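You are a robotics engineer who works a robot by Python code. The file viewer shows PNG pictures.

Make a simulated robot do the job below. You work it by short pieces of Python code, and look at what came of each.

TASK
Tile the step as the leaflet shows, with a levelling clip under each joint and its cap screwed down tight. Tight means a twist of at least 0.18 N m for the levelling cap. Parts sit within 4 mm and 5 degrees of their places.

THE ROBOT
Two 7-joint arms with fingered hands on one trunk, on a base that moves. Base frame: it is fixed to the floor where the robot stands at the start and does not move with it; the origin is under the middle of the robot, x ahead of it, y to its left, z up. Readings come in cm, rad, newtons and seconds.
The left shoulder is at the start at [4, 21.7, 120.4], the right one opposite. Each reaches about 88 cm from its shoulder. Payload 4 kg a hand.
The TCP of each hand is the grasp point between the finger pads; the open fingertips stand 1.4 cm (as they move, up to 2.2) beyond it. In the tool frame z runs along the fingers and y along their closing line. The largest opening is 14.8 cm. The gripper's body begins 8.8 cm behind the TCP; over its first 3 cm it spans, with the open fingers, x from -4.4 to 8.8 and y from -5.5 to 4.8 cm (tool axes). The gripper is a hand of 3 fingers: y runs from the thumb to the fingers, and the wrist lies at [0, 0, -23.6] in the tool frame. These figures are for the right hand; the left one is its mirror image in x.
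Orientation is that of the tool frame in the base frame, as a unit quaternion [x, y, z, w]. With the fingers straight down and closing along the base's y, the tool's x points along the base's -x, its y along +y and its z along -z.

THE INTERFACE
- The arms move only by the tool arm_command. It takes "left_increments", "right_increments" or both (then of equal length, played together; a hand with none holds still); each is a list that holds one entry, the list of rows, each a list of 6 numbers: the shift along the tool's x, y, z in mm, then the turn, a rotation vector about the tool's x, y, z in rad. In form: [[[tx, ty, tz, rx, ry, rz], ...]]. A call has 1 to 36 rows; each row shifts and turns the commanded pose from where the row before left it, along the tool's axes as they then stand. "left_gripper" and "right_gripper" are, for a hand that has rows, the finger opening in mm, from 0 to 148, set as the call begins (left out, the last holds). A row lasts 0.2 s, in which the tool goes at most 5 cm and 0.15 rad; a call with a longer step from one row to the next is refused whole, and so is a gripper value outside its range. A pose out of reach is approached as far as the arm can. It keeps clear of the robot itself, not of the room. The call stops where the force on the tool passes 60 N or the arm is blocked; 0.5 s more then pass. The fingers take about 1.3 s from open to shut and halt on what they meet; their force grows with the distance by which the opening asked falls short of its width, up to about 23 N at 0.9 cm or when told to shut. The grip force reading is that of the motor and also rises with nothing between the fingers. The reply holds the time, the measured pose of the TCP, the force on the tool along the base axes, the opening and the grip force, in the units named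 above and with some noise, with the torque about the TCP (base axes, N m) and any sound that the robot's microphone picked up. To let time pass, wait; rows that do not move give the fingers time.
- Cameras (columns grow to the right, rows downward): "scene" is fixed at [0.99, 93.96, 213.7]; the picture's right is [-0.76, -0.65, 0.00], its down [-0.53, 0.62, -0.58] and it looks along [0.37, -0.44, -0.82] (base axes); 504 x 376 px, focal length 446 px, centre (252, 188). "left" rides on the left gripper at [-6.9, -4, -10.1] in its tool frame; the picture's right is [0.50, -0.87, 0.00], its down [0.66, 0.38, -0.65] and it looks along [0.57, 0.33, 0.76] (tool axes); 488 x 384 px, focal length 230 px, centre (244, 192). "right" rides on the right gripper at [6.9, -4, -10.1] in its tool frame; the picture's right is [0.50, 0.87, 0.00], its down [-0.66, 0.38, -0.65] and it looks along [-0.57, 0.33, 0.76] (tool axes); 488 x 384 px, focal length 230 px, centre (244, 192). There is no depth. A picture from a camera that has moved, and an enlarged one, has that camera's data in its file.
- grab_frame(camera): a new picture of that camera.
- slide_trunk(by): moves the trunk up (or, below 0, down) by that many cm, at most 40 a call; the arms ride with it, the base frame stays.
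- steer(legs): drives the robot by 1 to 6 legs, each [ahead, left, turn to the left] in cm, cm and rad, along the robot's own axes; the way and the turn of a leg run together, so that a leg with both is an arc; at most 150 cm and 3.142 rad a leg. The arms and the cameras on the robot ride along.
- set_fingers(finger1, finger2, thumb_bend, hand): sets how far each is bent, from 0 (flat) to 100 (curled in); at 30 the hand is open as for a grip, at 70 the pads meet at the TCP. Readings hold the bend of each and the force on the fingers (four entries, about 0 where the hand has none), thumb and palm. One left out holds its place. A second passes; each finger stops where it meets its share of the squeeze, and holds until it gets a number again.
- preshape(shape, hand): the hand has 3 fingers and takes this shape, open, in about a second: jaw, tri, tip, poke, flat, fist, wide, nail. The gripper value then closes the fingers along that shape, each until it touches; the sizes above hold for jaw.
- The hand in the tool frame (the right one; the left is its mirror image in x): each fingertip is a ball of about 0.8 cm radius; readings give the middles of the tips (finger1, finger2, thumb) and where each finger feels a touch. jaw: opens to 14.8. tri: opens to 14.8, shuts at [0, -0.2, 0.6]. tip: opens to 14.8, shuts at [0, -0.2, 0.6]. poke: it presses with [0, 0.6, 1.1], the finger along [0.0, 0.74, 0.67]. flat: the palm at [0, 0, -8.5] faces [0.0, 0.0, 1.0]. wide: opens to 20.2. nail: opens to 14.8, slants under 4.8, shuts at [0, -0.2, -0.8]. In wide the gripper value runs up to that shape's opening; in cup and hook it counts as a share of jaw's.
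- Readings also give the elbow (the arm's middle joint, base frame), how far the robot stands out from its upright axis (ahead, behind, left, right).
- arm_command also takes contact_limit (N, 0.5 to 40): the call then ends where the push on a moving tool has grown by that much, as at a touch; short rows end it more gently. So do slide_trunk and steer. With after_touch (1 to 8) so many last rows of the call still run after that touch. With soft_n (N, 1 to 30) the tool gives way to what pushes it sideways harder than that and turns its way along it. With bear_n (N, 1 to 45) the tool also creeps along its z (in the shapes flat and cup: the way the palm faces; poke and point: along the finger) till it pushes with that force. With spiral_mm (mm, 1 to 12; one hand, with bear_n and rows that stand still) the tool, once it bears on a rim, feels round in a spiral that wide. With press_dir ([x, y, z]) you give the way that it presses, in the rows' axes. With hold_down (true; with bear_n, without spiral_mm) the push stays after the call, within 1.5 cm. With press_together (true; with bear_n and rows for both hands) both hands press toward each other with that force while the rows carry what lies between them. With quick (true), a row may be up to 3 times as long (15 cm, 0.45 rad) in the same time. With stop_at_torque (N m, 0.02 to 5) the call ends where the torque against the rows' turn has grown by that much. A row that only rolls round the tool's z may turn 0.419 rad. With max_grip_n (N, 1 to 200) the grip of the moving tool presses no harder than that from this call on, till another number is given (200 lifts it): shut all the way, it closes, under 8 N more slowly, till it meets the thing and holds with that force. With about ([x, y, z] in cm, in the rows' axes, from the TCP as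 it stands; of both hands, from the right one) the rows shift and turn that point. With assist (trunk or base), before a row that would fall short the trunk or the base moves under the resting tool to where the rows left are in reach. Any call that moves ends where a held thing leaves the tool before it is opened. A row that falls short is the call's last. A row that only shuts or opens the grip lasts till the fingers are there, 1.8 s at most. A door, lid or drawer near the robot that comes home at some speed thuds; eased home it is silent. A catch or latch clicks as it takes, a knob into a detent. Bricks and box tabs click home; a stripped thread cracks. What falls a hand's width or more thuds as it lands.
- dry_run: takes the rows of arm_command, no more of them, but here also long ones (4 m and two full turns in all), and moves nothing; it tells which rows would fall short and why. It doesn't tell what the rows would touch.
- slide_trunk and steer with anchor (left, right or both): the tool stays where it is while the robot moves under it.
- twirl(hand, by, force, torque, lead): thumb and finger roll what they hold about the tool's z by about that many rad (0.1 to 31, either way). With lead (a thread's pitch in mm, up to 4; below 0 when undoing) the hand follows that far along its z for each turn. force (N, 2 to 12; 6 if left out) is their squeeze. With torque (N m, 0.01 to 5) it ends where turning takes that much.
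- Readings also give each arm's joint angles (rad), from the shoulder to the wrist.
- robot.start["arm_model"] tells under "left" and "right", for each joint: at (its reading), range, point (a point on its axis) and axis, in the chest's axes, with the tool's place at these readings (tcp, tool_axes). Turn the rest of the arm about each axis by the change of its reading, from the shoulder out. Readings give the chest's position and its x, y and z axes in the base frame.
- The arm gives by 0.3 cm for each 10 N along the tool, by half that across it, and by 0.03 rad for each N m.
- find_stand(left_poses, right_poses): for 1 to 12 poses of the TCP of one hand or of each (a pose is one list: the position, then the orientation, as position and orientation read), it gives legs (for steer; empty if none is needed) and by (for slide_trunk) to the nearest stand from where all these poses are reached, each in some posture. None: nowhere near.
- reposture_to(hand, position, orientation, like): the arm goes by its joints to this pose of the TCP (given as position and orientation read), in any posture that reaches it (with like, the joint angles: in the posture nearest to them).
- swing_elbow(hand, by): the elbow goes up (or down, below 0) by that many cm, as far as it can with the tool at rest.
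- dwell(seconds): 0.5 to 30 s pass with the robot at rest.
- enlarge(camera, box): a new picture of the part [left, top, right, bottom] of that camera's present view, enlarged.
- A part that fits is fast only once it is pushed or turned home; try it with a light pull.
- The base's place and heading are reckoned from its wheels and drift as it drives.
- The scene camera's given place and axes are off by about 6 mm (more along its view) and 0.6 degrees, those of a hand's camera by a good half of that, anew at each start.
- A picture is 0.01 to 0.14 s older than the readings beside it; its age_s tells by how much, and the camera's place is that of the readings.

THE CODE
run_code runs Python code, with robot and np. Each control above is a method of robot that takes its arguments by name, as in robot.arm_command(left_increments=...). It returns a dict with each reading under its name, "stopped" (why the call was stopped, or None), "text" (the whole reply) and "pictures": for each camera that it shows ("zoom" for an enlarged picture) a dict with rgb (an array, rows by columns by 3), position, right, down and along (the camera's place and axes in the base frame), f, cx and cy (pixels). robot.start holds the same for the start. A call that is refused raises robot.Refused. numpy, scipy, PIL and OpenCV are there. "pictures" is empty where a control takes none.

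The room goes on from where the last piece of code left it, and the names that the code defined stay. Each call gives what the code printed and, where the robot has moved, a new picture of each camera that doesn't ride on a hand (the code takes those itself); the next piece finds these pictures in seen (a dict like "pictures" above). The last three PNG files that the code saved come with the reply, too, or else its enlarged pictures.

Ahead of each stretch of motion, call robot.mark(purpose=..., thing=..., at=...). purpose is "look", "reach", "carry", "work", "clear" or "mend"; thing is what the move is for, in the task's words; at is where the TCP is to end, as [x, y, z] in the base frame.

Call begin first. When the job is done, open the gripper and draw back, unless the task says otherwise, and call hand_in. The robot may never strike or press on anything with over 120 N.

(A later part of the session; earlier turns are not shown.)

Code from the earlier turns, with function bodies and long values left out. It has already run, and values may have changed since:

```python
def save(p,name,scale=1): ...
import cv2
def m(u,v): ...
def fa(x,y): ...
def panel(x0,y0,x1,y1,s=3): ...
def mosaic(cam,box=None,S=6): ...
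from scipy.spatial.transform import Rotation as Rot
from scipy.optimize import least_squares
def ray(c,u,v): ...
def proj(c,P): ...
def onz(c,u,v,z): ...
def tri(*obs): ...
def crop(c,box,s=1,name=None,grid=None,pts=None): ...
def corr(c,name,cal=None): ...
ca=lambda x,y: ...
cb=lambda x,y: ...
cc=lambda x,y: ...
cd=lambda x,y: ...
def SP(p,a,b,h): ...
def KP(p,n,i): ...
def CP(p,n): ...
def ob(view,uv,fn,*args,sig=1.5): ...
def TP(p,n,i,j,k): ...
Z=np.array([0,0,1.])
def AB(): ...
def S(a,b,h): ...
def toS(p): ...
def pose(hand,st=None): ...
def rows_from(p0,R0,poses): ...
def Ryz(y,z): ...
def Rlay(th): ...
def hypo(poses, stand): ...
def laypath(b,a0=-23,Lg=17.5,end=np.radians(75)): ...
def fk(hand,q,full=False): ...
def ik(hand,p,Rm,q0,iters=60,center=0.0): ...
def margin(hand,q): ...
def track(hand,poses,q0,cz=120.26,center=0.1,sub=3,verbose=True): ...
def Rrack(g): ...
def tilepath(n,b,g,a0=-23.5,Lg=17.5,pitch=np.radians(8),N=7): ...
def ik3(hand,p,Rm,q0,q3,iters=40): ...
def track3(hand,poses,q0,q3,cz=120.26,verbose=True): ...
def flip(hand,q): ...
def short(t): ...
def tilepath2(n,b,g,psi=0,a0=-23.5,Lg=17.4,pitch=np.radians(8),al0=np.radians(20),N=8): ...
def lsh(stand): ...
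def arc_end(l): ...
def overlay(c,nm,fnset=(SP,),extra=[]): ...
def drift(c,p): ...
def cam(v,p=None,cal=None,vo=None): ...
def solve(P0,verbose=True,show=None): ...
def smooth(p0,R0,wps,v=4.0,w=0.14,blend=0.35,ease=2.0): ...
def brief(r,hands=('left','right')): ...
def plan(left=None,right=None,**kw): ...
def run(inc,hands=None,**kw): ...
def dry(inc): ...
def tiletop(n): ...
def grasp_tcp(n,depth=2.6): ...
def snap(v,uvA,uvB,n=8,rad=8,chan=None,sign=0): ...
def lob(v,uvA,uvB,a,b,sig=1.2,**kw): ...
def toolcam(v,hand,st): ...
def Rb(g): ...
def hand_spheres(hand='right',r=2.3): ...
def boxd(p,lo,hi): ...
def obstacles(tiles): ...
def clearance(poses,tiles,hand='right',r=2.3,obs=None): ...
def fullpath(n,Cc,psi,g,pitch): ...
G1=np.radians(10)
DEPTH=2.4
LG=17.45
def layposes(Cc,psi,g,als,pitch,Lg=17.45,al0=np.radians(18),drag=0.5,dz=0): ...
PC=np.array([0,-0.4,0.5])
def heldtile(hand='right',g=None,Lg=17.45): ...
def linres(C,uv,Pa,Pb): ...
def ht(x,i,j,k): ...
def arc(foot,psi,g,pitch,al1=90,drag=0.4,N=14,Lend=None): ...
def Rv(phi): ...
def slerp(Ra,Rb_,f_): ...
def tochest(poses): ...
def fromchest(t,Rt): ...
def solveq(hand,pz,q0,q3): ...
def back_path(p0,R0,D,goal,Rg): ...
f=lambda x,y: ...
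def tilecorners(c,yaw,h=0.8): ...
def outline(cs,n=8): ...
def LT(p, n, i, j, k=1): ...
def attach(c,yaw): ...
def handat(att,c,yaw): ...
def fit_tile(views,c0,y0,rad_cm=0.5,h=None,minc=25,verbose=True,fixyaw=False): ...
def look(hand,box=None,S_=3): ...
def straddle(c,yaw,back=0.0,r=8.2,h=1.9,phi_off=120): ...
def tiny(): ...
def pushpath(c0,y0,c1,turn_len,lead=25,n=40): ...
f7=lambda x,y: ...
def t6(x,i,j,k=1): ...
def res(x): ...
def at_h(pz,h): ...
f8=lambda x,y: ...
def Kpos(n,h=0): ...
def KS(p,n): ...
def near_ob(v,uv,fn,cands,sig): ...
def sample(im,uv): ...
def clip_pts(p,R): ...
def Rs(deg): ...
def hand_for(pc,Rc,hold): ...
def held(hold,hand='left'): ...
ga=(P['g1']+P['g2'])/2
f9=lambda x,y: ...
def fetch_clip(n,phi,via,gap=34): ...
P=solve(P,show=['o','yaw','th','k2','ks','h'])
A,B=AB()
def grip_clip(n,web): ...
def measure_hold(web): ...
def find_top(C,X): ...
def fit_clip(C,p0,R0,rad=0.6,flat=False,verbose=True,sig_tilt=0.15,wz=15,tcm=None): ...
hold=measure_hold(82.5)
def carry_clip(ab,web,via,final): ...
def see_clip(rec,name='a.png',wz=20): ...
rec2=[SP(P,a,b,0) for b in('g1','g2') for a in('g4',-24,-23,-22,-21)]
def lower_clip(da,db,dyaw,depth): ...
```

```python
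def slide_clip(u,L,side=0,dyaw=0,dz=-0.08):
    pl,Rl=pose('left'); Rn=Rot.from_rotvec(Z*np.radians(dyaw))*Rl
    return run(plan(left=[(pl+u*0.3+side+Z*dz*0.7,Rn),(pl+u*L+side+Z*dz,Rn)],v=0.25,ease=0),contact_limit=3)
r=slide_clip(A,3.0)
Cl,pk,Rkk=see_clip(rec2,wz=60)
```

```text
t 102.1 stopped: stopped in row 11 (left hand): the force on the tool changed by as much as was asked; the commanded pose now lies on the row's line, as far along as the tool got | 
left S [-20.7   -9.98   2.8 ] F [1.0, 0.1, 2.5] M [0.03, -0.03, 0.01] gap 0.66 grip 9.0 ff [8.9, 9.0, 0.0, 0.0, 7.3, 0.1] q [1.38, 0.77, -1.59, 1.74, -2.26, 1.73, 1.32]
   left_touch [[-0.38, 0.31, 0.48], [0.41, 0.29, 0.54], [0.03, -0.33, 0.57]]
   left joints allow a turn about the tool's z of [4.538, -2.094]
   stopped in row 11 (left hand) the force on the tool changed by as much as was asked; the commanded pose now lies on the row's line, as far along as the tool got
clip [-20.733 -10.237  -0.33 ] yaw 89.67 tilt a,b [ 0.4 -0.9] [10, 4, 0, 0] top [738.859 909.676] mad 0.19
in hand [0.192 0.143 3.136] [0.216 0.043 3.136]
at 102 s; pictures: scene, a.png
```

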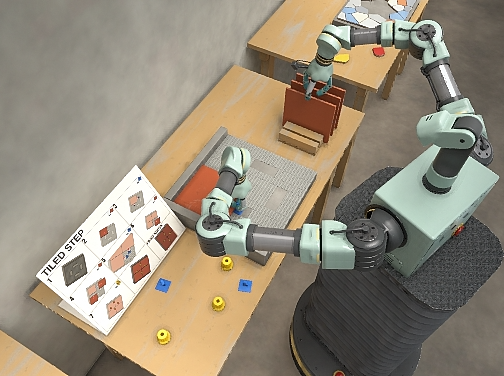

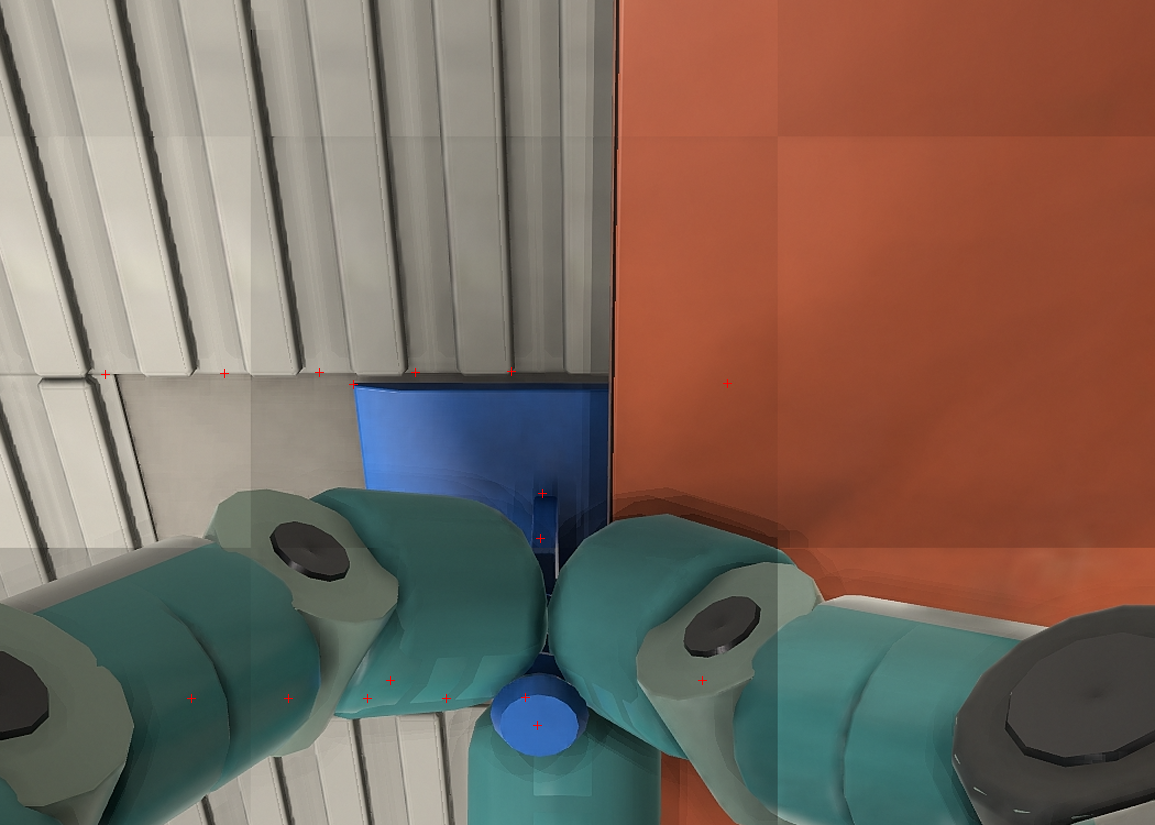

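```python
r=slide_clip(A,0.9,side=B*0.04,dz=0.02)
Cl,pk,Rkk=see_clip(rec2,wz=60)
```

```text
t 103.7 stopped: stopped in row 4 (left hand): the force on the tool changed by as much as was asked; the commanded pose now lies on the row's line, as far along as the tool got | 
left S [-20.04  -9.83   2.82] F [0.4, -0.3, 2.6] M [0.0, -0.02, 0.01] gap 0.56 grip 9.6 ff [9.0, 9.2, 0.1, 0.0, 7.2, 0.1] q [1.38, 0.77, -1.59, 1.71, -2.25, 1.73, 1.3]
   left_touch [[-0.38, 0.42, 0.5], [0.41, 0.41, 0.49], [0.01, -0.16, 0.5]]
   left joints allow a turn about the tool's z of [4.538, -2.094]
   stopped in row 4 (left hand) the force on the tool changed by as much as was asked; the commanded pose now lies on the row's line, as far along as the tool got
clip [-20.131 -10.168  -0.31 ] yaw 90.05 tilt a,b [ 0.6 -1. ] [8, 4, 0, 0] top [734.447 910.52 ] mad 0.16
in hand [0.238 0.221 3.138] [0.216 0.043 3.136]
at 104 s; pictures: scene, a.png
```

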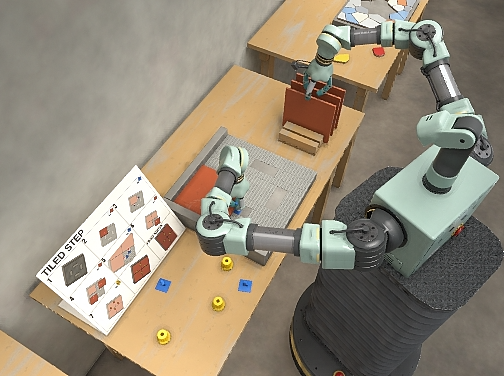

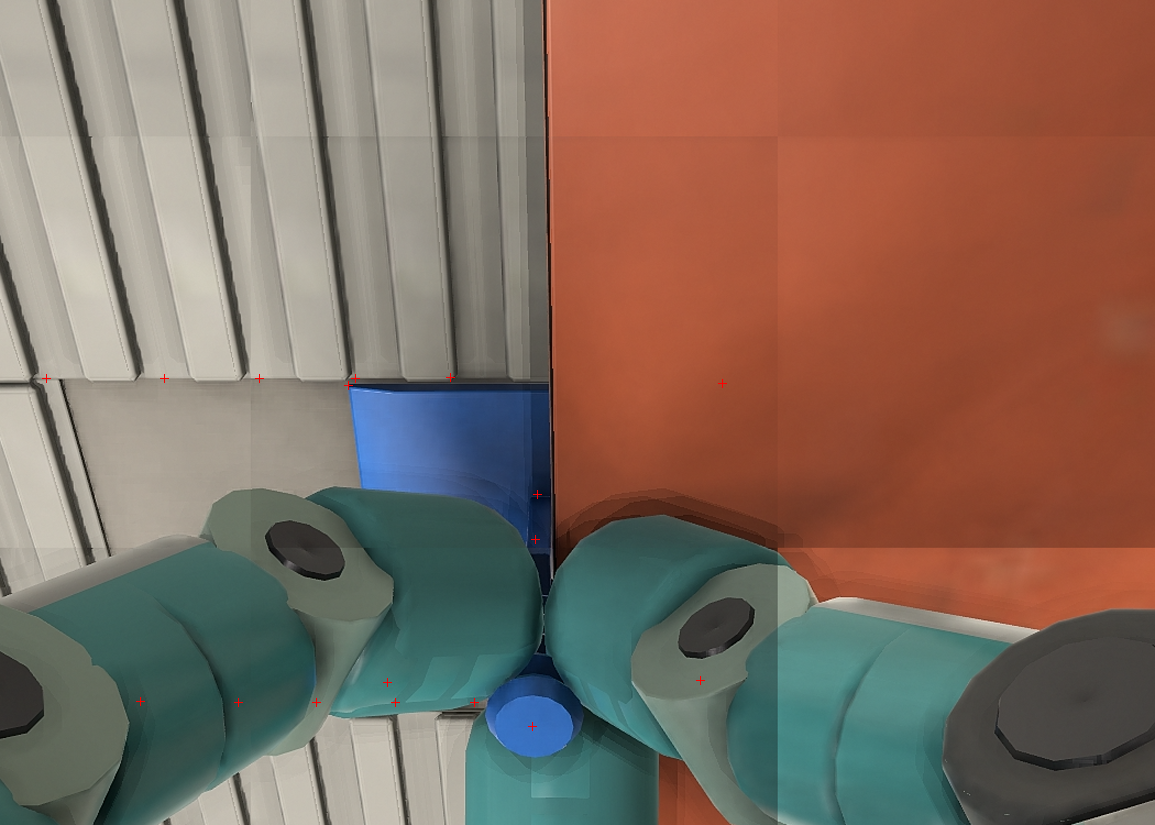

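```python
clip2=toS(pk)
def check_rack(n,name='a.png'):
    Cr=look('right',box=[100,0,488,270],S_=3); off=[]
    for j in (0,1):
        a,b=TP(P,n,0.3,j,1),TP(P,n,0.95,j,1); uv=snap(Cr,proj(Cr,a),proj(Cr,b),n=6,rad=14)
        off.append(np.median([(onz(Cr,*u,a[2])-a)@B for u in uv]))
    crop(Cr,[0,0,1164,810],0.7,name,pts=[proj(Cr,TP(P,n,i,j,1)) for i in np.linspace(0,1,9) for j in (0,1)]); print('edge offsets in b',np.round(off,2)); return np.mean(off)
ob_=check_rack(2); print(toS(pose('right')[0]),toS(tiletop(2)-Z*DEPTH-Rb(G1).apply(PC)))
```

```text
edge offsets in b [0.01 0.  ]
[-25.16  -56.28   19.105] [-25.378 -56.365  14.891]
at 104 s; pictures: a.png
```

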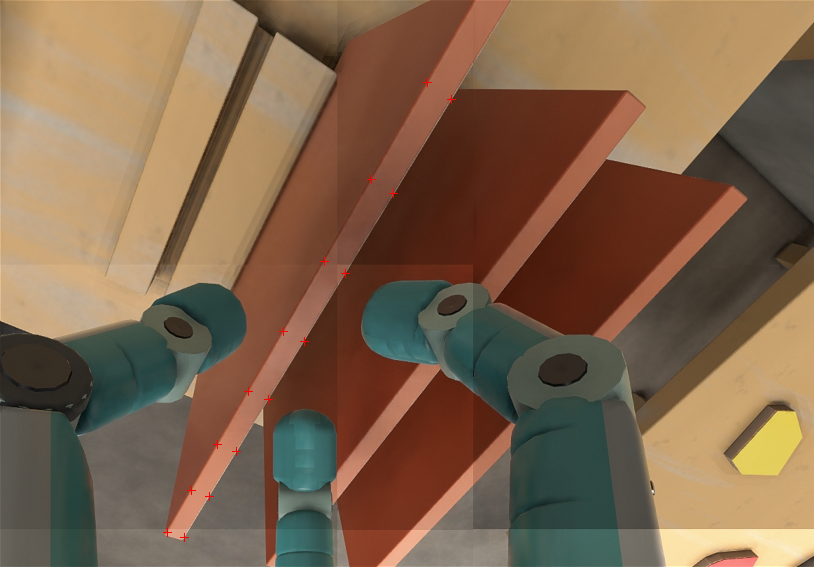

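```python
def both(incL,incR):
    a,b=incL['left_increments'][0],incR['right_increments'][0]; n=max(len(a),len(b))
    return {'left_increments':[a+[[0.]*6]*(n-len(a))],'right_increments':[b+[[0.]*6]*(n-len(b))]}
def lead(inc,k):
    key=list(inc)[0]; return {key:[[[0.]*6]*k+inc[key][0]]}
def tail(inc,k):
    return {key:[inc[key][0]+[[0.]*6]*k] for key in inc}
Rr=Rb(G1); gp=tiletop(2)-Z*DEPTH-Rr.apply(PC)
pl,Rl=pose('left'); wait=S(-35,-5,9)
incL=lead(plan(left=[(pl+Z*5,Rl),(wait,Rv(178))],v=3.5,ease=2,blend=0.5),3)
incR=plan(right=[(gp+Z*3.3,Rr),(gp,Rr)],v=0.6,ease=2)
robot.mark(purpose='reach',thing='second tile',at=gp.round(1).tolist())
r=run(both(incL,incR),left_gripper=34); print(pose('right')[0]-gp)
r=run({'right_increments':[[[0.]*6]*2]},right_gripper=0); print(r['right_fingertips'],pose('right')[0]-gp)
save(robot.enlarge(camera='scene',box=[170,140,290,230])['pictures']['zoom'],'b.png',1.5)
```

```text
t 106.5 stopped: None | 
left S [-35.13  -5.06   8.81] F [0.1, 0.8, 0.5] M [0.03, 0.03, -0.05] gap 3.31 grip 0.1 ff [0.0, 0.0, 0.1, 0.0, 0.0, 0.0] q [1.51, 0.97, -1.63, 2.38, -2.26, 1.85, 1.15]
right S [-25.69 -56.16  15.01] F [0.7, 0.6, -0.7] M [0.01, 0.0, 0.02] gap 3.75 grip 0.0 ff [0.1, 0.1, 0.1, 0.0, 0.0, 0.0] q [1.94, 0.53, -2.18, 1.4, -1.57, 1.27, -1.56]
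   left joints allow a turn about the tool's z of [4.538, -2.443]
   right joints allow a turn about the tool's z of [4.538, -1.396]
[-0.342  0.145  0.124]
t 108.4 stopped: None | 
right S [-25.6  -56.32  14.97] F [-0.3, -0.2, 0.0] M [0.0, -0.01, 0.04] gap 0.92 grip 23.2 ff [13.6, 14.7, 0.0, 0.1, 15.8, 0.0] q [1.94, 0.53, -2.18, 1.4, -1.57, 1.27, -1.56]
   left_mean force [-0.04, 0.14, -0.06]
   right_mean force [-0.04, -0.2, -0.02]
   right_touch [[0.34, 0.2, 0.41], [-0.2, 0.25, 0.42], [-0.02, -0.79, 0.62]]
   right joints allow a turn about the tool's z of [4.538, -1.396]
[[0.69, 0.54, 0.24], [-0.43, 0.51, 0.48], [0.02, -1.36, 0.6]] [-0.222  0.005  0.084]
at 108 s; pictures: scene, b.png
```

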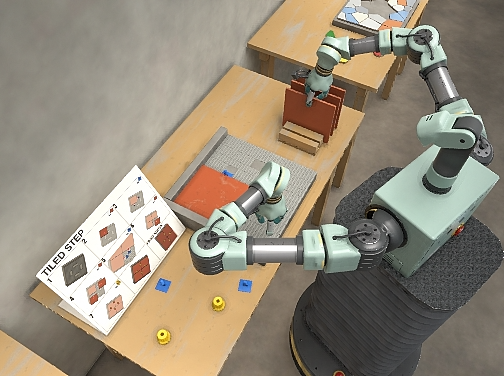

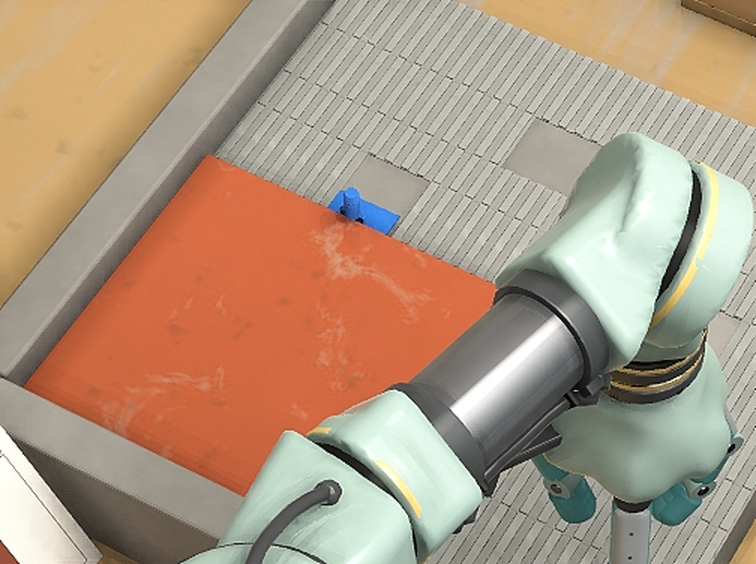

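```python
def carry_tile(Cc,psi,g,thing):
    D=B*np.cos(psi)+A*np.sin(psi)
    lay=layposes(Cc,psi,g,np.radians([18,90]),np.radians(12)); p1,R1=lay[0]; p1=p1+D*1.4; p0,R0=pose('right')
    mid=(p0*0.25+p1*0.75); mid[2]=p0[2]+5.6
    seq=smooth(p0,R0,[(p0+Z*6.3,R0),(mid,slerp(R0,R1,0.75)),(p1+Z*1.3,R1)],v=2.4,w=0.1,ease=3,blend=0.35)
    inc=tail({'right_increments':[rows_from(p0,R0,seq)]},2)
    t=robot.dry_run(right_increments=[rows_from(p0,R0,seq[1::2]+layposes(Cc,psi-np.radians(2),g,np.radians(np.linspace(20,90,12)),np.radians(12)))])['text']; print(len(seq),short(t))
    if 'every row' not in t: return False
    robot.mark(purpose='carry',thing=thing,at=lay[-1][0].round(1).tolist()); r=run(inc); return True
def fit_held(g,name='a.png'):
    C=look('right',S_=3); p,R=pose('right'); Rt0=R*Rb(g).inv(); pin=p+R.apply(PC)
    def ht(x,i,j,k): return pin+x[:3]+(Rot.from_rotvec(x[3:])*Rt0).apply(A*10*i+B*0.38*j+Z*(-LG if k==0 else 20-LG))
    x=np.concatenate([[0,0,0],R.apply(np.radians([-4,0,-2]))]); im=C['rgb'].astype(np.float32); H,W=im.shape[:2]
    edges=[((1,-1,1),(-1,-1,1)),((1,1,0),(-1,1,0)),((1,1,0),(1,1,1)),((-1,1,0),(-1,1,1))]
    for rad in (45,18,7):
        obs=[]; cen=proj(C,(ht(x,1,1,0)+ht(x,-1,1,1))/2)
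        for a,b in edges:
            for t in np.linspace(0.03,0.97,24):
                X=ht(x,*a)*(1-t)+ht(x,*b)*t
                if (X-C['position'])@C['along']<2: continue
                u=proj(C,X); d=proj(C,X+(ht(x,*b)-ht(x,*a))*0.01)-u; d/=np.linalg.norm(d); nn=np.array([-d[1],d[0]])
                if nn@(u-cen)<0: nn=-nn
                uv=u+np.linspace(-rad,rad,61)[:,None]*nn
                if uv.min()<2 or uv[:,0].max()>W-2 or uv[:,1].max()>H-2: continue
                pr=sample(im,uv); isred=(pr[:,0]>1.18*pr[:,1])&(pr[:,1]-pr[:,2]<0.9*(pr[:,0]-pr[:,1])); teal=(pr[:,1]>pr[:,0]*1.05)
                if not isred[:3].all() or isred[-3:].any() or teal.any(): continue
                i=np.where(isred)[0].max(); obs.append(((uv[i]+uv[i+1])/2,a,b))
        def res(x): return np.concatenate([linres(C,uv[None],ht(x,*a),ht(x,*b)) for uv,a,b in obs]+[x[:3]/0.15,x[3:]/0.1])
        so=least_squares(res,x,loss='cauchy',f_scale=3); x=so.x
    print([sum(o[1:]==e for o in obs) for e in edges],'mad',np.median(np.abs(so.fun[:-6])).round(2),x[:3],np.degrees(R.inv().apply(x[3:])))
    f1,f2=ht(x,1,-1,0),ht(x,-1,-1,0); e=toS(f1)-toS(f2); ps=np.arctan2(-e[1],e[0]); print('foot',toS(f1),toS(f2),'psi',np.degrees(ps))
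    crop(C,[0,0,1464,1152],0.6,name,pts=[proj(C,ht(x,i,j,k)) for i in np.linspace(-1,1,9) for j,k in ((1,0),(-1,1))])
    return (f1+f2)/2,ps
Cc=(-34.75,-33.9)
if carry_tile(Cc,np.radians(40.5),G1,'second tile'): foot_now,psi=fit_held(G1)
```

```text
17 every row is in reach
t 112.6 stopped: None | 
right S [-30.47 -28.97  18.15] F [-0.6, 0.0, -5.7] M [-0.1, 0.06, -0.02] gap 0.9 grip 23.0 ff [0.0, 0.1, 0.1, 0.1, 20.4, 0.1] q [2.04, 0.27, -1.99, 1.97, -1.87, 1.09, 0.22]
   left_mean force [-0.06, 0.11, 0.15]
   right_mean force [0.0, 0.57, -6.74]
   right_touch [None, None, [0.01, -0.79, 0.46]]
   right joints allow a turn about the tool's z of [3.491, -3.142]
[17, 17, 13, 17] mad 0.43 [-0.122 -0.064  0.123] [-5.471 -1.726 -3.494]
foot [-20.447 -32.037   0.66 ] [-36.277 -19.817   0.926] psi 37.66600603926742
at 113 s; pictures: scene, a.png
```

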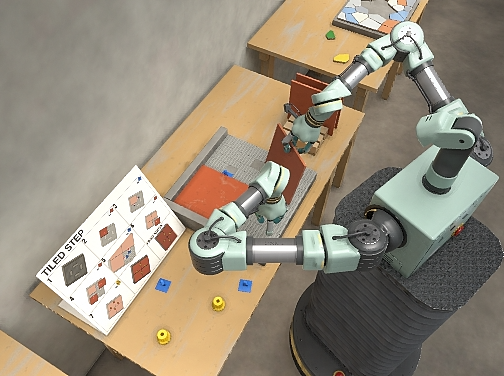

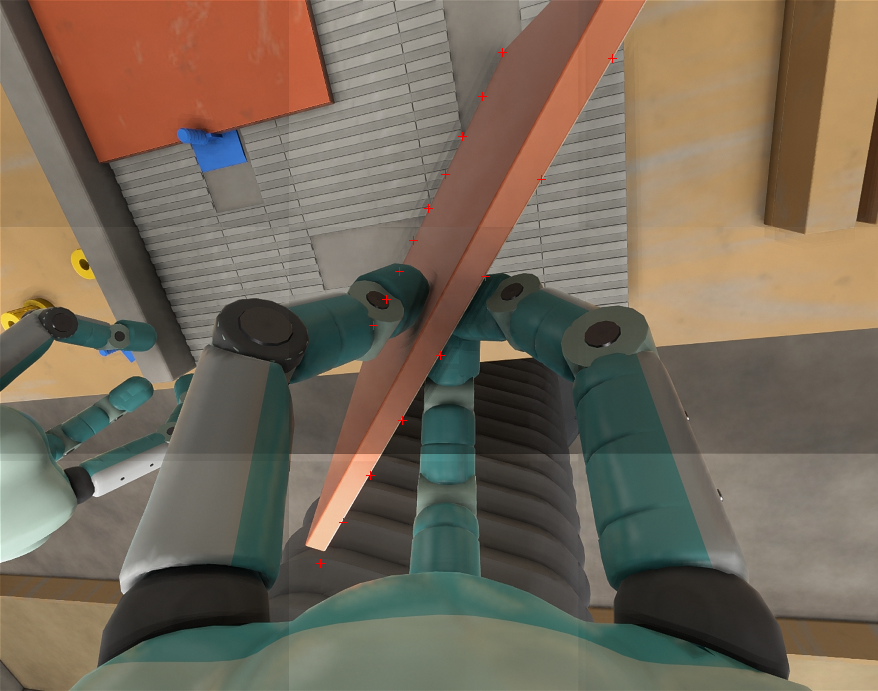

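```python
def arc2(p0,R0,foot,psi,g,pitch,zend,drag=0.4,N=14):
    D=B*np.cos(psi)+A*np.sin(psi); ax=np.cross(D,Z)
    v=p0+R0.apply(PC)-foot; lat=v@ax; rad=np.hypot(v@D,v@Z); Lg=np.sqrt(rad**2-0.16); al0=np.arctan2(-v@D,v@Z)+np.arctan2(0.4,Lg)
    nom=lambda al,f_:Rot.from_rotvec(ax*al)*Rot.from_rotvec(-Z*psi)*Rb(g)*Rot.from_rotvec([-f_*pitch,0,0])
    dev=(nom(al0,0).inv()*R0).as_rotvec()
    def at(al,f_):
        pin=foot-D*drag*f_+ax*lat+(Z*np.cos(al)-D*np.sin(al))*Lg+(D*np.cos(al)+Z*np.sin(al))*0.4
        R=nom(al,f_)*Rot.from_rotvec(dev*(1-f_)); return (pin-R.apply(PC),R)
    al1=np.pi/2-(zend-at(np.pi/2,1)[0][2])/Lg
    print('al0',np.degrees(al0).round(1),'al1',np.degrees(al1).round(1),'Lg',Lg.round(2),'lat',lat.round(2))
    return [at(al0+f_*(al1-al0),f_) for f_ in np.linspace(0,1,N+1)[1:]]
def lay_tile(Cc,psi,g,tiles,zend=85.1,pitch=12):
    D=B*np.cos(psi)+A*np.sin(psi); goal=S(Cc[0],Cc[1],0)+D*10.4; goal[2]=84.36
    p0,R0=pose('right'); p1=p0+goal-foot_now
    ps=arc2(p1,R0,goal,psi,g,np.radians(pitch),zend); print(clearance(ps,tiles,r=1.3))
    s1=smooth(p0,R0,[(p1,R0)],v=0.4,ease=1); s2=smooth(p1,R0,ps[:-1],v=2.0,w=0.085,ease=2,blend=0); s3=smooth(*ps[-2],[ps[-1]],v=0.6,w=0.04,ease=1)
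    s2=smooth(p1,R0,ps,v=2.0,w=0.085,ease=3.5,blend=0)
    inc=tail({'right_increments':[rows_from(p0,R0,s1+s2)]},3)
    t=robot.dry_run(**inc)['text']; print(len(inc['right_increments'][0]),short(t))
    if 'every row' not in t: return None
    r=run(inc); print('z',pose('right')[0][2],pose('right')[0]-ps[-1][0]); return D
D=lay_tile(Cc,psi,G1,[3,4])
Cs=look('scene',box=[250,135,365,220],S_=6); c0,y0=fit_tile([Cs],Cc,-psi,rad_cm=1.0)
crop(Cs,[0,0,690,510],1.2,'a.png',pts=[proj(Cs,x) for x in outline(tilecorners(c0,y0,P['th']))])
```

```text
al0 11.9 al1 87.9 Lg 17.31 lat 0.31
{'table': (np.float64(2.6), 'finger', 13), 'bed': (np.float64(1.3), 'finger', 13)}
23 every row is in reach
t 117.5 stopped: None | 
right S [-39.56 -40.26   0.86] F [0.7, -0.2, -3.4] M [0.13, -0.05, 0.0] gap 0.96 grip 22.4 ff [0.0, 0.1, 0.0, 0.0, 23.4, 0.0] q [0.66, 1.04, -1.44, 1.96, -2.57, -0.2, 0.37]
   left_mean force [-0.39, -0.37, 0.33]
   right_mean force [0.4, 0.43, -3.09]
   right_touch [None, None, [0.02, -0.69, 0.44]]
   right joints allow a turn about the tool's z of [3.142, -3.665]
z 85.26 [-0.168 -0.044  0.14 ]
tile [-34.385 -34.189] yaw -36.88 {0: (3, -0.068), 1: (24, -0.007), 2: (17, -0.027), 3: (22, 0.002)} mad 0.032
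at 118 s; pictures: scene, a.png
```

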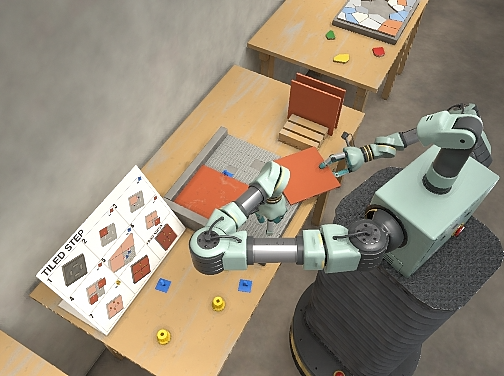

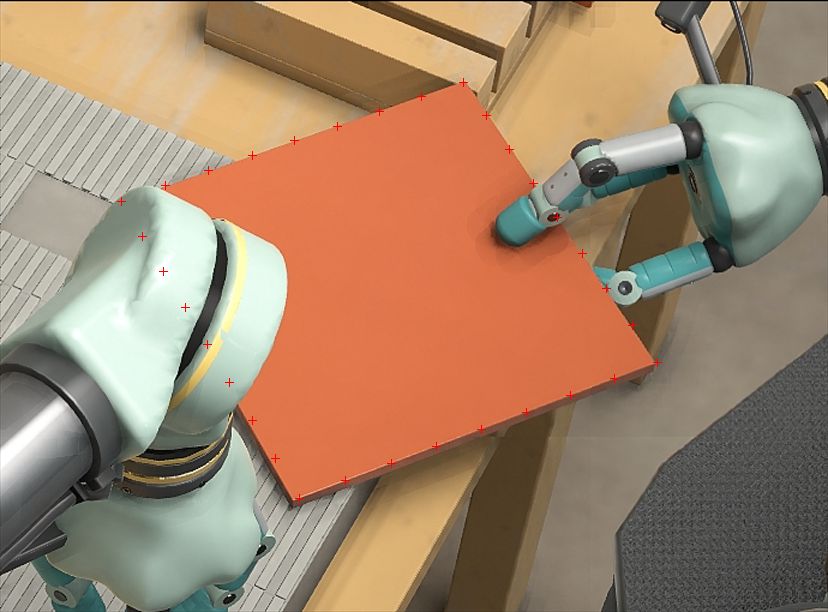

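```python
HP=85.95-P['oz']
def linepush(c,yaw,back=0.0,shift=1.2,h=None,r=8.2):
    # two fingers on the tile's right edge (tile frame -b side), pushing toward its +b
    ea=np.array([np.cos(yaw),np.sin(yaw)]); eb=np.array([-np.sin(yaw),np.cos(yaw)])
    ctr=np.asarray(c)-eb*(10.85+r/2+back)+ea*shift
    return S(ctr[0],ctr[1],HP if h is None else h),Rv(np.degrees(yaw)+90+120)
def turnpath(c0,y0,R=11,slip=10):
    out=[]; c=np.array(c0,float); n=int(np.ceil(abs(y0)*R/0.7)); ds=abs(y0)*R/n
    for i in range(1,n+1):
        y=y0*(1-i/n); hd=y0*(1-(i-0.5)/n)+np.pi/2+np.radians(slip); c=c+ds*np.array([np.cos(hd),np.sin(hd)]); out.append((c.copy(),y))
    return out
c0=np.array([-34.55,-34.1]); y0=np.radians(-37.2)
tp=turnpath(c0,y0); print([(c.round(1).tolist(),toS(tilecorners(c,y)[0])[:2].round(1).tolist()) for c,y in tp[1::2]])
def release_and_back(D,nxt,leftwps):
    p0,R0=pose('right'); p1=p0-Z*0.28
    seq=[(p0-Z*0.14,R0),(p1,R0),(p1,R0)]+smooth(p1,R0,back_path(p1,R0,D,nxt[0],nxt[1]),v=3.2,w=0.12,ease=2)
    incR={'right_increments':[rows_from(p0,R0,seq)]}
    incL=plan(left=leftwps,v=3.6,ease=2,blend=0.5); nl=len(incL['left_increments'][0]); incL=lead(incL,max(13,len(seq)+3-nl))
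    inc=both(incL,incR); t=robot.dry_run(**inc)['text']; print(len(seq),nl,len(inc['left_increments'][0]),short(t))
    return inc if 'every row' in t else None
gp3=tiletop(3)-Z*DEPTH-Rr.apply(PC)
pS,RS=linepush(c0,y0,back=0.8); print(toS(pS))
inc=release_and_back(D,(gp3+Z*4.6,Rr),[(pS+Z*5.5+B*5,RS),(pS+Z*2.2,RS)])
pl,Rl=pose('left'); print(short(robot.dry_run(left_increments=[rows_from(pl,Rl,[(pS+Z*5,RS),(pS,RS)]+[linepush(c,y) for c,y in tp[::3]]+[linepush((-32.6,-10.3),0)])])['text']))
```

```text
[([-34.0, -32.9], [-20.3, -29.4]), ([-33.6, -31.7], [-20.5, -26.5]), ([-33.4, -30.4], [-20.9, -23.7]), ([-33.3, -29.1], [-21.7, -21.0]), ([-33.4, -27.8], [-22.8, -18.4])]
[-43.117 -47.371   1.555]
22 15 28 every row is in reach
every row is in reach
at 118 s; pictures: scene
```

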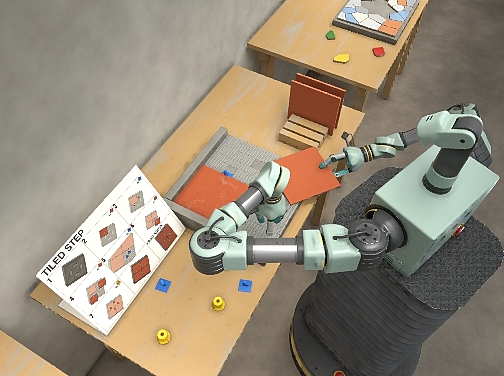

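```python
robot.mark(purpose='reach',thing='second tile (right hand lets go, left hand comes to push it)',at=pS.round(1).tolist())
r=run(inc,right_gripper=38,left_gripper=148)
Cl=look('left',box=[0,0,488,256]); Cs=look('scene',box=[250,135,365,220],S_=6); c0,y0=fit_tile([Cl,Cs],c0,y0,rad_cm=0.8)
crop(Cl,[0,0,1464,768],0.7,'a.png',pts=[proj(Cl,x) for x in outline(tilecorners(c0,y0,P['th']))])
```

```text
t 124.3 stopped: None | 
left S [-42.91 -47.37   3.6 ] F [0.9, 0.0, 0.0] M [0.0, -0.03, 0.0] gap 14.79 grip 0.0 ff [0.0, 0.0, 0.0, 0.1, 0.0, 0.0] q [1.4, -0.29, -1.65, 1.23, -2.27, 1.8, 1.21]
right S [-25.31 -61.04  19.3 ] F [-0.7, -0.2, -0.5] M [0.01, 0.05, -0.01] gap 3.84 grip 0.1 ff [0.1, 0.0, 0.0, 0.1, 0.1, 0.0] q [2.0, 0.55, -2.2, 1.26, -1.51, 1.37, -1.78]
   left joints allow a turn about the tool's z of [4.363, -2.094]
   right joints allow a turn about the tool's z of [4.712, -1.222]
tile [-34.441 -33.944] yaw -37.84 {0: (24, 0.176), 1: (13, 0.002), 2: (34, 0.009), 3: (10, 0.011)} mad 0.016
at 124 s; pictures: scene, a.png
```

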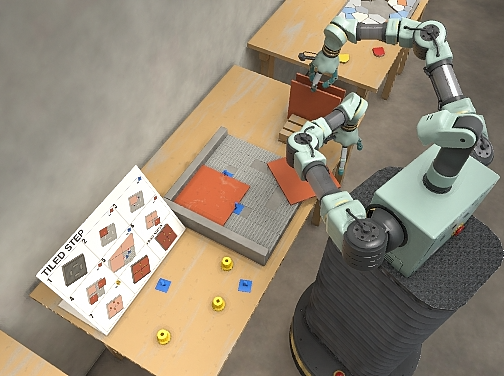

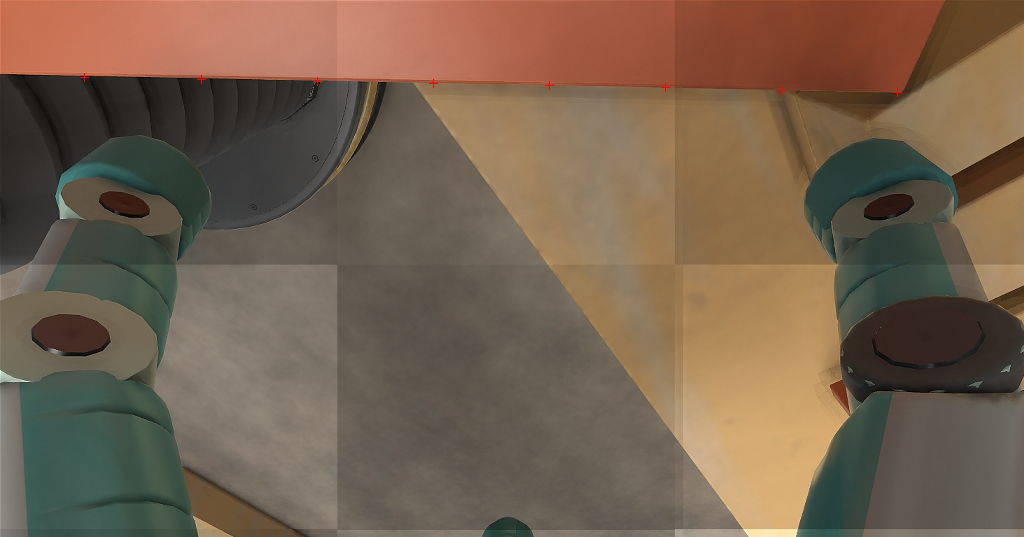

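```python
HP=85.92-P['oz']
tp=turnpath(c0,y0); pS,RS=linepush(c0,y0,back=0.7)
robot.mark(purpose='carry',thing='second tile',at=linepush((-32.6,-10.3),0)[0].round(1).tolist())
pl,Rl=pose('left')
s1=smooth(pl,Rl,[(pS,RS),linepush(c0,y0)],v=0.8,ease=1,blend=0.4)
wp=[linepush(c,y) for c,y in tp]+[linepush(tp[-1][0]+[0.1,1.5],0)]
s2=smooth(*s1[-1],wp,v=1.1,w=0.06,ease=1.5,blend=0)
r=run({'left_increments':[rows_from(pl,Rl,s1+s2)]})
Cl=look('left',box=[0,0,488,256]); Cs=look('scene',box=[225,150,340,245],S_=6); c1,y1=fit_tile([Cl,Cs],tp[-1][0]+[0.1,1.5],0,rad_cm=1.5); print(tp[-1])
crop(Cl,[0,0,1464,768],0.6,'a.png',pts=[proj(Cl,x) for x in outline(tilecorners(c1,y1,P['th']))])
crop(Cs,[0,0,690,570],1,'b.png',pts=[proj(Cs,x) for x in outline(tilecorners(c1,y1,P['th']))])
```

```text
t 128.7 stopped: None | 
left S [-32.07 -40.51   1.51] F [0.4, -3.9, 4.1] M [-0.39, -0.07, 0.01] gap 14.75 grip 0.1 ff [1.8, 4.4, 0.0, 0.0, 0.7, 0.1] q [1.35, -0.04, -1.58, 1.26, -2.34, 1.8, 1.62]
   left_touch [[-7.81, 3.98, 0.66], [7.37, 4.12, 1.08], [-0.59, -8.79, 0.54]]
   left joints allow a turn about the tool's z of [4.712, -1.571]
tile [-32.756 -25.681] yaw 0.51 {0: (24, 0.022), 1: (12, 0.017), 2: (26, 0.012), 3: (10, 0.022)} mad 0.020
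(array([-33.335, -26.896]), np.float64(-0.0))
at 129 s; pictures: scene, a.png, b.png
```

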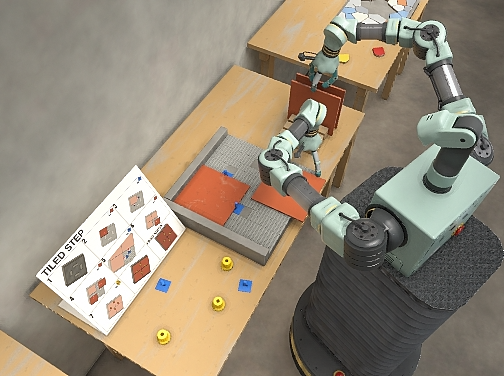

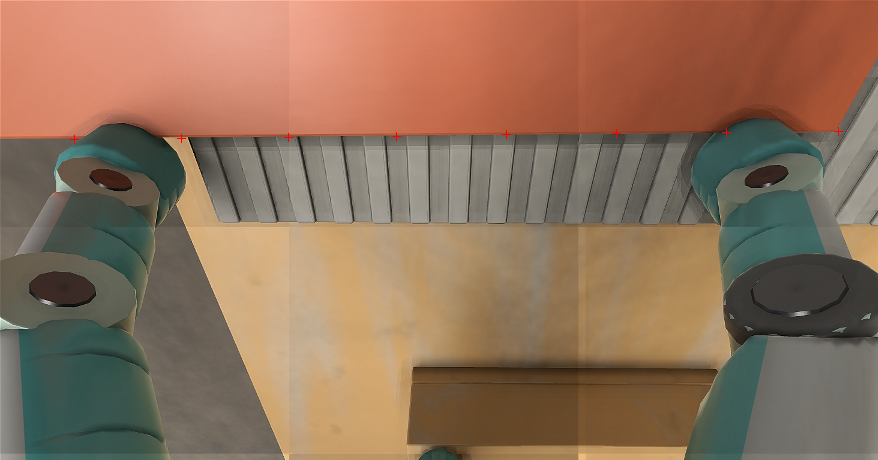

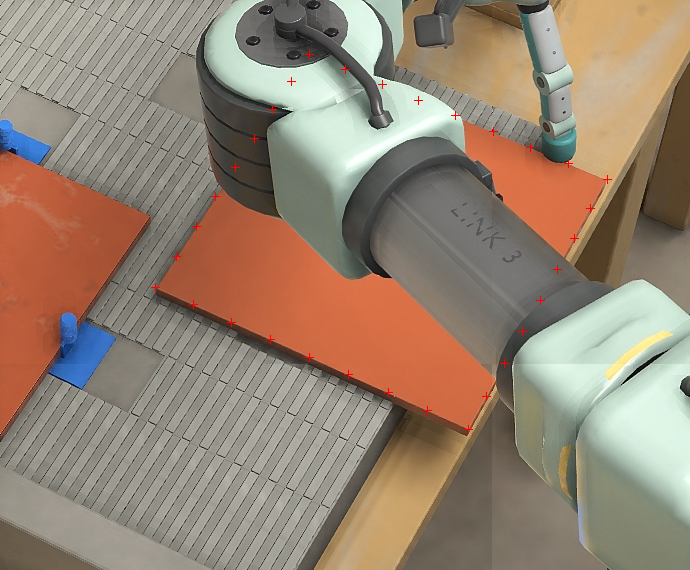

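```python
att=attach(c1,y1)
r=run(plan(left=[at_h(handat(att,(-32.5,-23.5),0),HP),at_h(handat(att,(-30.55,-12.6),0),HP)],v=1.3,ease=2))
Cl=look('left',box=[0,0,488,256]); Cs=look('scene',box=[195,165,310,270],S_=6); c1,y1=fit_tile([Cl],(-30.6,-12.6),0,rad_cm=0.8); fit_tile([Cs],(-30.6,-12.6),0,rad_cm=0.4)
crop(Cl,[0,0,1464,768],0.6,'a.png',pts=[proj(Cl,x) for x in outline(tilecorners(c1,y1,P['th']))])
crop(Cs,[0,0,690,630],1,'b.png',pts=[proj(Cs,x) for x in outline(tilecorners(c1,y1,P['th']))])
```

```text
t 132.0 stopped: None | 
left S [-29.99 -27.27   1.57] F [0.7, -2.6, 0.4] M [-0.02, 0.0, 0.06] gap 14.79 grip 0.1 ff [1.6, 0.2, 0.0, 0.1, 0.8, 0.1] q [1.34, 0.33, -1.59, 1.7, -2.38, 1.83, 1.67]
   left_touch [[-8.01, 3.93, 0.79], None, [-0.58, -8.88, 0.61]]
   left joints allow a turn about the tool's z of [4.887, -1.571]
tile [-30.595 -12.212] yaw -0.70 {2: (16, 0.001)} mad 0.004
tile [-30.595 -12.237] yaw -0.83 {0: (24, 0.018), 2: (13, 0.05)} mad 0.033
at 132 s; pictures: scene, a.png, b.png
```

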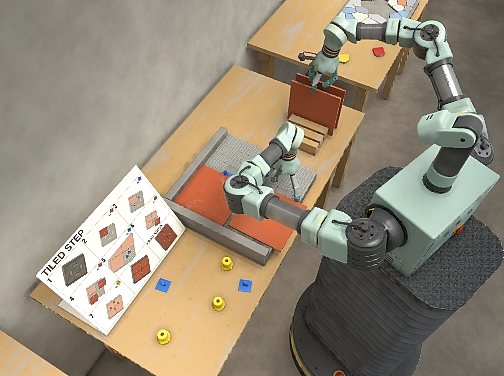

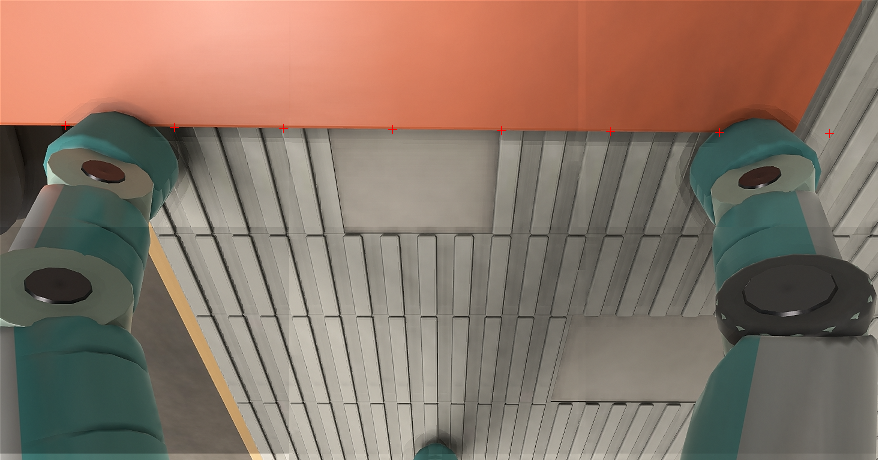

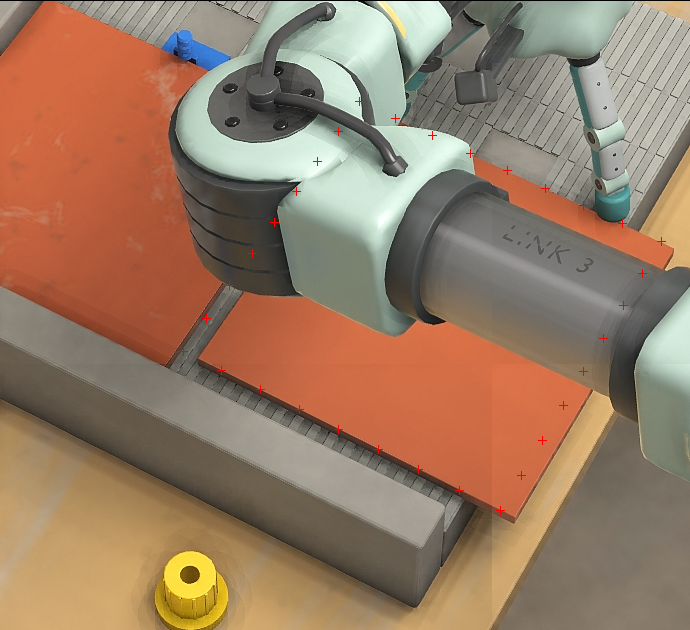

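```python
c1,y1=fit_tile([Cl,Cs],(-31.4,-12.25),np.radians(-0.7),rad_cm=0.6)
pl,Rl=pose('left'); pS,RS=straddle(c1,y1,back=0.7,h=HP)
inc=plan(left=[(pl-B*0.7+Z*2.6,Rl),(pS+Z*2.6,RS),(pS,RS)],v=2.5,w=0.13,ease=1.5,blend=0.6); dry(inc)
r=run(inc)
Cl=look('left',box=[0,0,488,256]); c1,y1=fit_tile([Cl],c1,y1,rad_cm=0.5)
pl,Rl=pose('left')
for t in r['left_fingertips']: x=toS(pl+Rl.apply(t)); print(x,x[:2]-c1)
tiny()
```

```text
tile [-31.447 -12.214] yaw -0.67 {0: (24, 0.028), 1: (13, 0.001), 2: (30, 0.017), 3: (8, 0.008)} mad 0.017
10 rows: every row is in reach
t 134.5 stopped: None | 
left S [-40.67 -21.06   1.35] F [0.1, -0.3, -1.1] M [0.0, 0.01, -0.01] gap 14.63 grip 0.1 ff [0.0, 0.0, 0.1, 0.0, 0.1, 0.0] q [1.39, 0.42, -1.75, 2.18, -2.4, 1.76, 1.32]
   left joints allow a turn about the tool's z of [4.887, -2.094]
tile [-31.226 -12.289] yaw -0.83 {1: (13, -0.009), 2: (13, -0.002)} mad 0.009
[-42.59  -13.047   0.932] [-11.364  -0.758]
[-46.618 -26.694   0.693] [-15.392 -14.405]
[-32.774 -23.31    0.801] [ -1.548 -11.021]
at 135 s; pictures: scene, t.png
```

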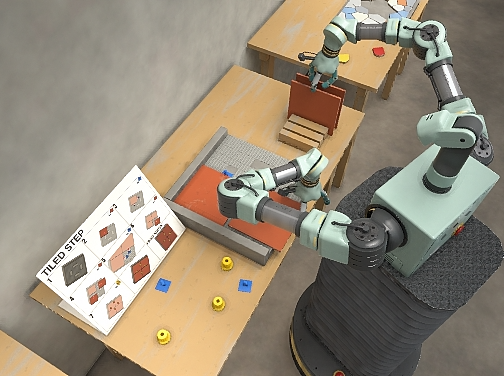

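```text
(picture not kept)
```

```python
r=run(plan(left=[straddle(c1+[0.1,0.1],y1*0.5,h=HP),straddle((-30.3,-10.3),0,h=HP),straddle((-29.8,-9.62),0,h=HP)],v=0.35,ease=0),contact_limit=13)
Cl=look('left',box=[0,0,488,256]); c1,y1=fit_tile([Cl],(-30.25,-10),0,rad_cm=0.5)
Cs=look('scene',box=[195,165,310,270],S_=6); fit_tile([Cs],c1,y1,rad_cm=0.15)
crop(Cs,[0,0,690,630],1.4,'b.png')
```

```text
t 137.2 stopped: None | 
left S [-38.72 -18.62   1.84] F [-3.3, -5.6, 2.9] M [0.05, -0.01, -0.04] gap 14.72 grip 0.0 ff [3.4, 0.1, 0.0, 0.0, 3.3, 0.0] q [1.4, 0.51, -1.75, 2.2, -2.39, 1.74, 1.27]
   left_touch [[-7.3, 3.7, 0.92], None, [-0.38, -8.11, 0.92]]
   left joints allow a turn about the tool's z of [4.887, -2.094]
tile [-30.198 -10.337] yaw -1.78 {1: (12, -0.004), 2: (14, -0.003)} mad 0.006
tile [-30.305 -10.256] yaw -1.74 {0: (2, 0.06), 1: (12, -0.001), 2: (8, 0.008)} mad 0.001
at 137 s; pictures: scene, b.png
```

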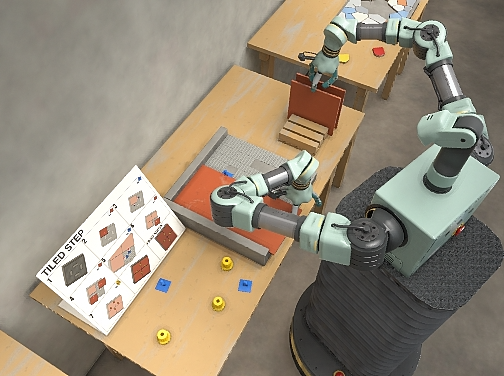

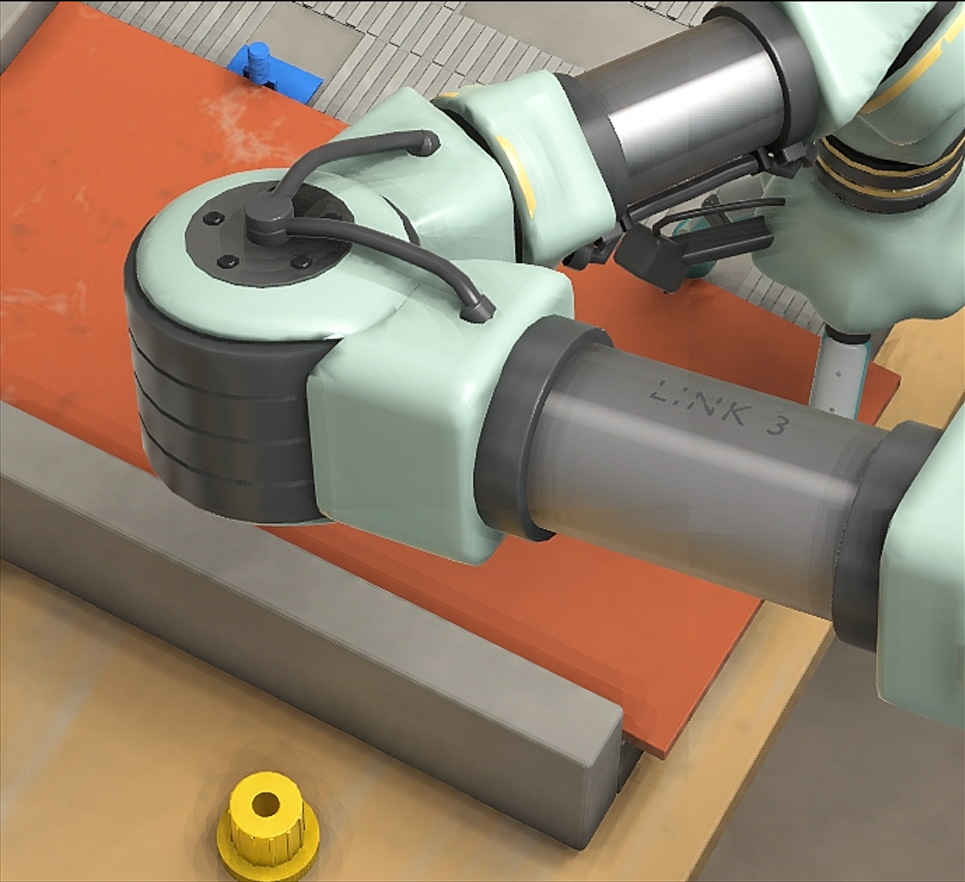

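```python
def straddle2(c,yaw,beta=45,da=0,db=0,h=None):
    L=14.2; be=np.radians(beta); o=np.array([-10.85+da,-10.85+db])
    T1=o+[0,L*np.sin(be)]; T2=o+[L*np.cos(be),0]; u=np.array([np.sin(be),np.cos(be)])
    ctr=(T1+T2)/2-u*4.1; R2=np.array([[np.cos(yaw),-np.sin(yaw)],[np.sin(yaw),np.cos(yaw)]]); x=np.asarray(c)+R2@ctr
    return S(x[0],x[1],HP if h is None else h),Rv(np.degrees(yaw)+90-beta+120)
print(toS(straddle2((-30,-10),0)[0]),toS(straddle((-30,-10),0)[0]))
robot.mark(purpose='work',thing='second tile (square it up)',at=straddle2((-30.2,-10),0,20)[0].round(1).tolist())
pl,Rl=pose('left')
s1=smooth(pl,Rl,[straddle2(c1,y1,b_,-0.45,-0.45,h=HP+0.05) for b_ in (43,35,27,20)],v=1.5,w=0.1,ease=1,blend=0)
r=run({'left_increments':[rows_from(pl,Rl,s1)]})
r=run(plan(left=[straddle2(c1,y1,20,-0.1,0,h=HP-0.08),straddle2((-30.25,-10),np.radians(0.5),20,0.15,0.4,h=HP-0.08)],v=0.2,w=0.02,ease=0),contact_limit=12)
Cl=look('left',box=[0,0,488,256]); c1,y1=fit_tile([Cl],(-30.25,-10),0,rad_cm=0.5)
Cs=look('scene',box=[195,165,310,270],S_=6); fit_tile([Cs],c1,y1,rad_cm=0.15)
crop(Cs,[0,0,690,630],1.2,'b.png')
```

```text
[-38.729 -18.729   1.525] [-38.728 -18.728   1.9  ]
t 139.2 stopped: None | 
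left S [-36.45 -22.68   1.42] F [0.0, 0.2, 0.8] M [0.02, -0.09, -0.04] gap 14.72 grip 0.1 ff [0.0, 0.0, 0.0, 0.1, 0.7, 0.0] q [1.34, 0.43, -1.66, 2.02, -2.41, 1.81, 1.54]
   left_touch [None, None, [-0.01, -8.18, 1.35]]
   left joints allow a turn about the tool's z of [4.887, -1.745]
t 140.8 stopped: None | 
left S [-35.68 -21.99   1.46] F [-2.0, -4.7, 0.4] M [-0.02, -0.05, -0.2] gap 14.8 grip 0.0 ff [1.2, 0.0, 0.0, 0.1, 4.1, 0.1] q [1.34, 0.45, -1.66, 2.02, -2.41, 1.81, 1.56]
   left_touch [[-6.95, 3.46, 0.56], None, [-0.64, -8.25, 0.74]]
   left joints allow a turn about the tool's z of [5.061, -1.745]
tile [-30.083 -10.124] yaw -0.48 {1: (6, -0.0), 2: (16, 0.002)} mad 0.004
tile [-30.258 -10.017] yaw -0.41 {0: (2, 0.026), 1: (11, -0.002), 2: (14, 0.002)} mad 0.010
at 141 s; pictures: scene, b.png
```

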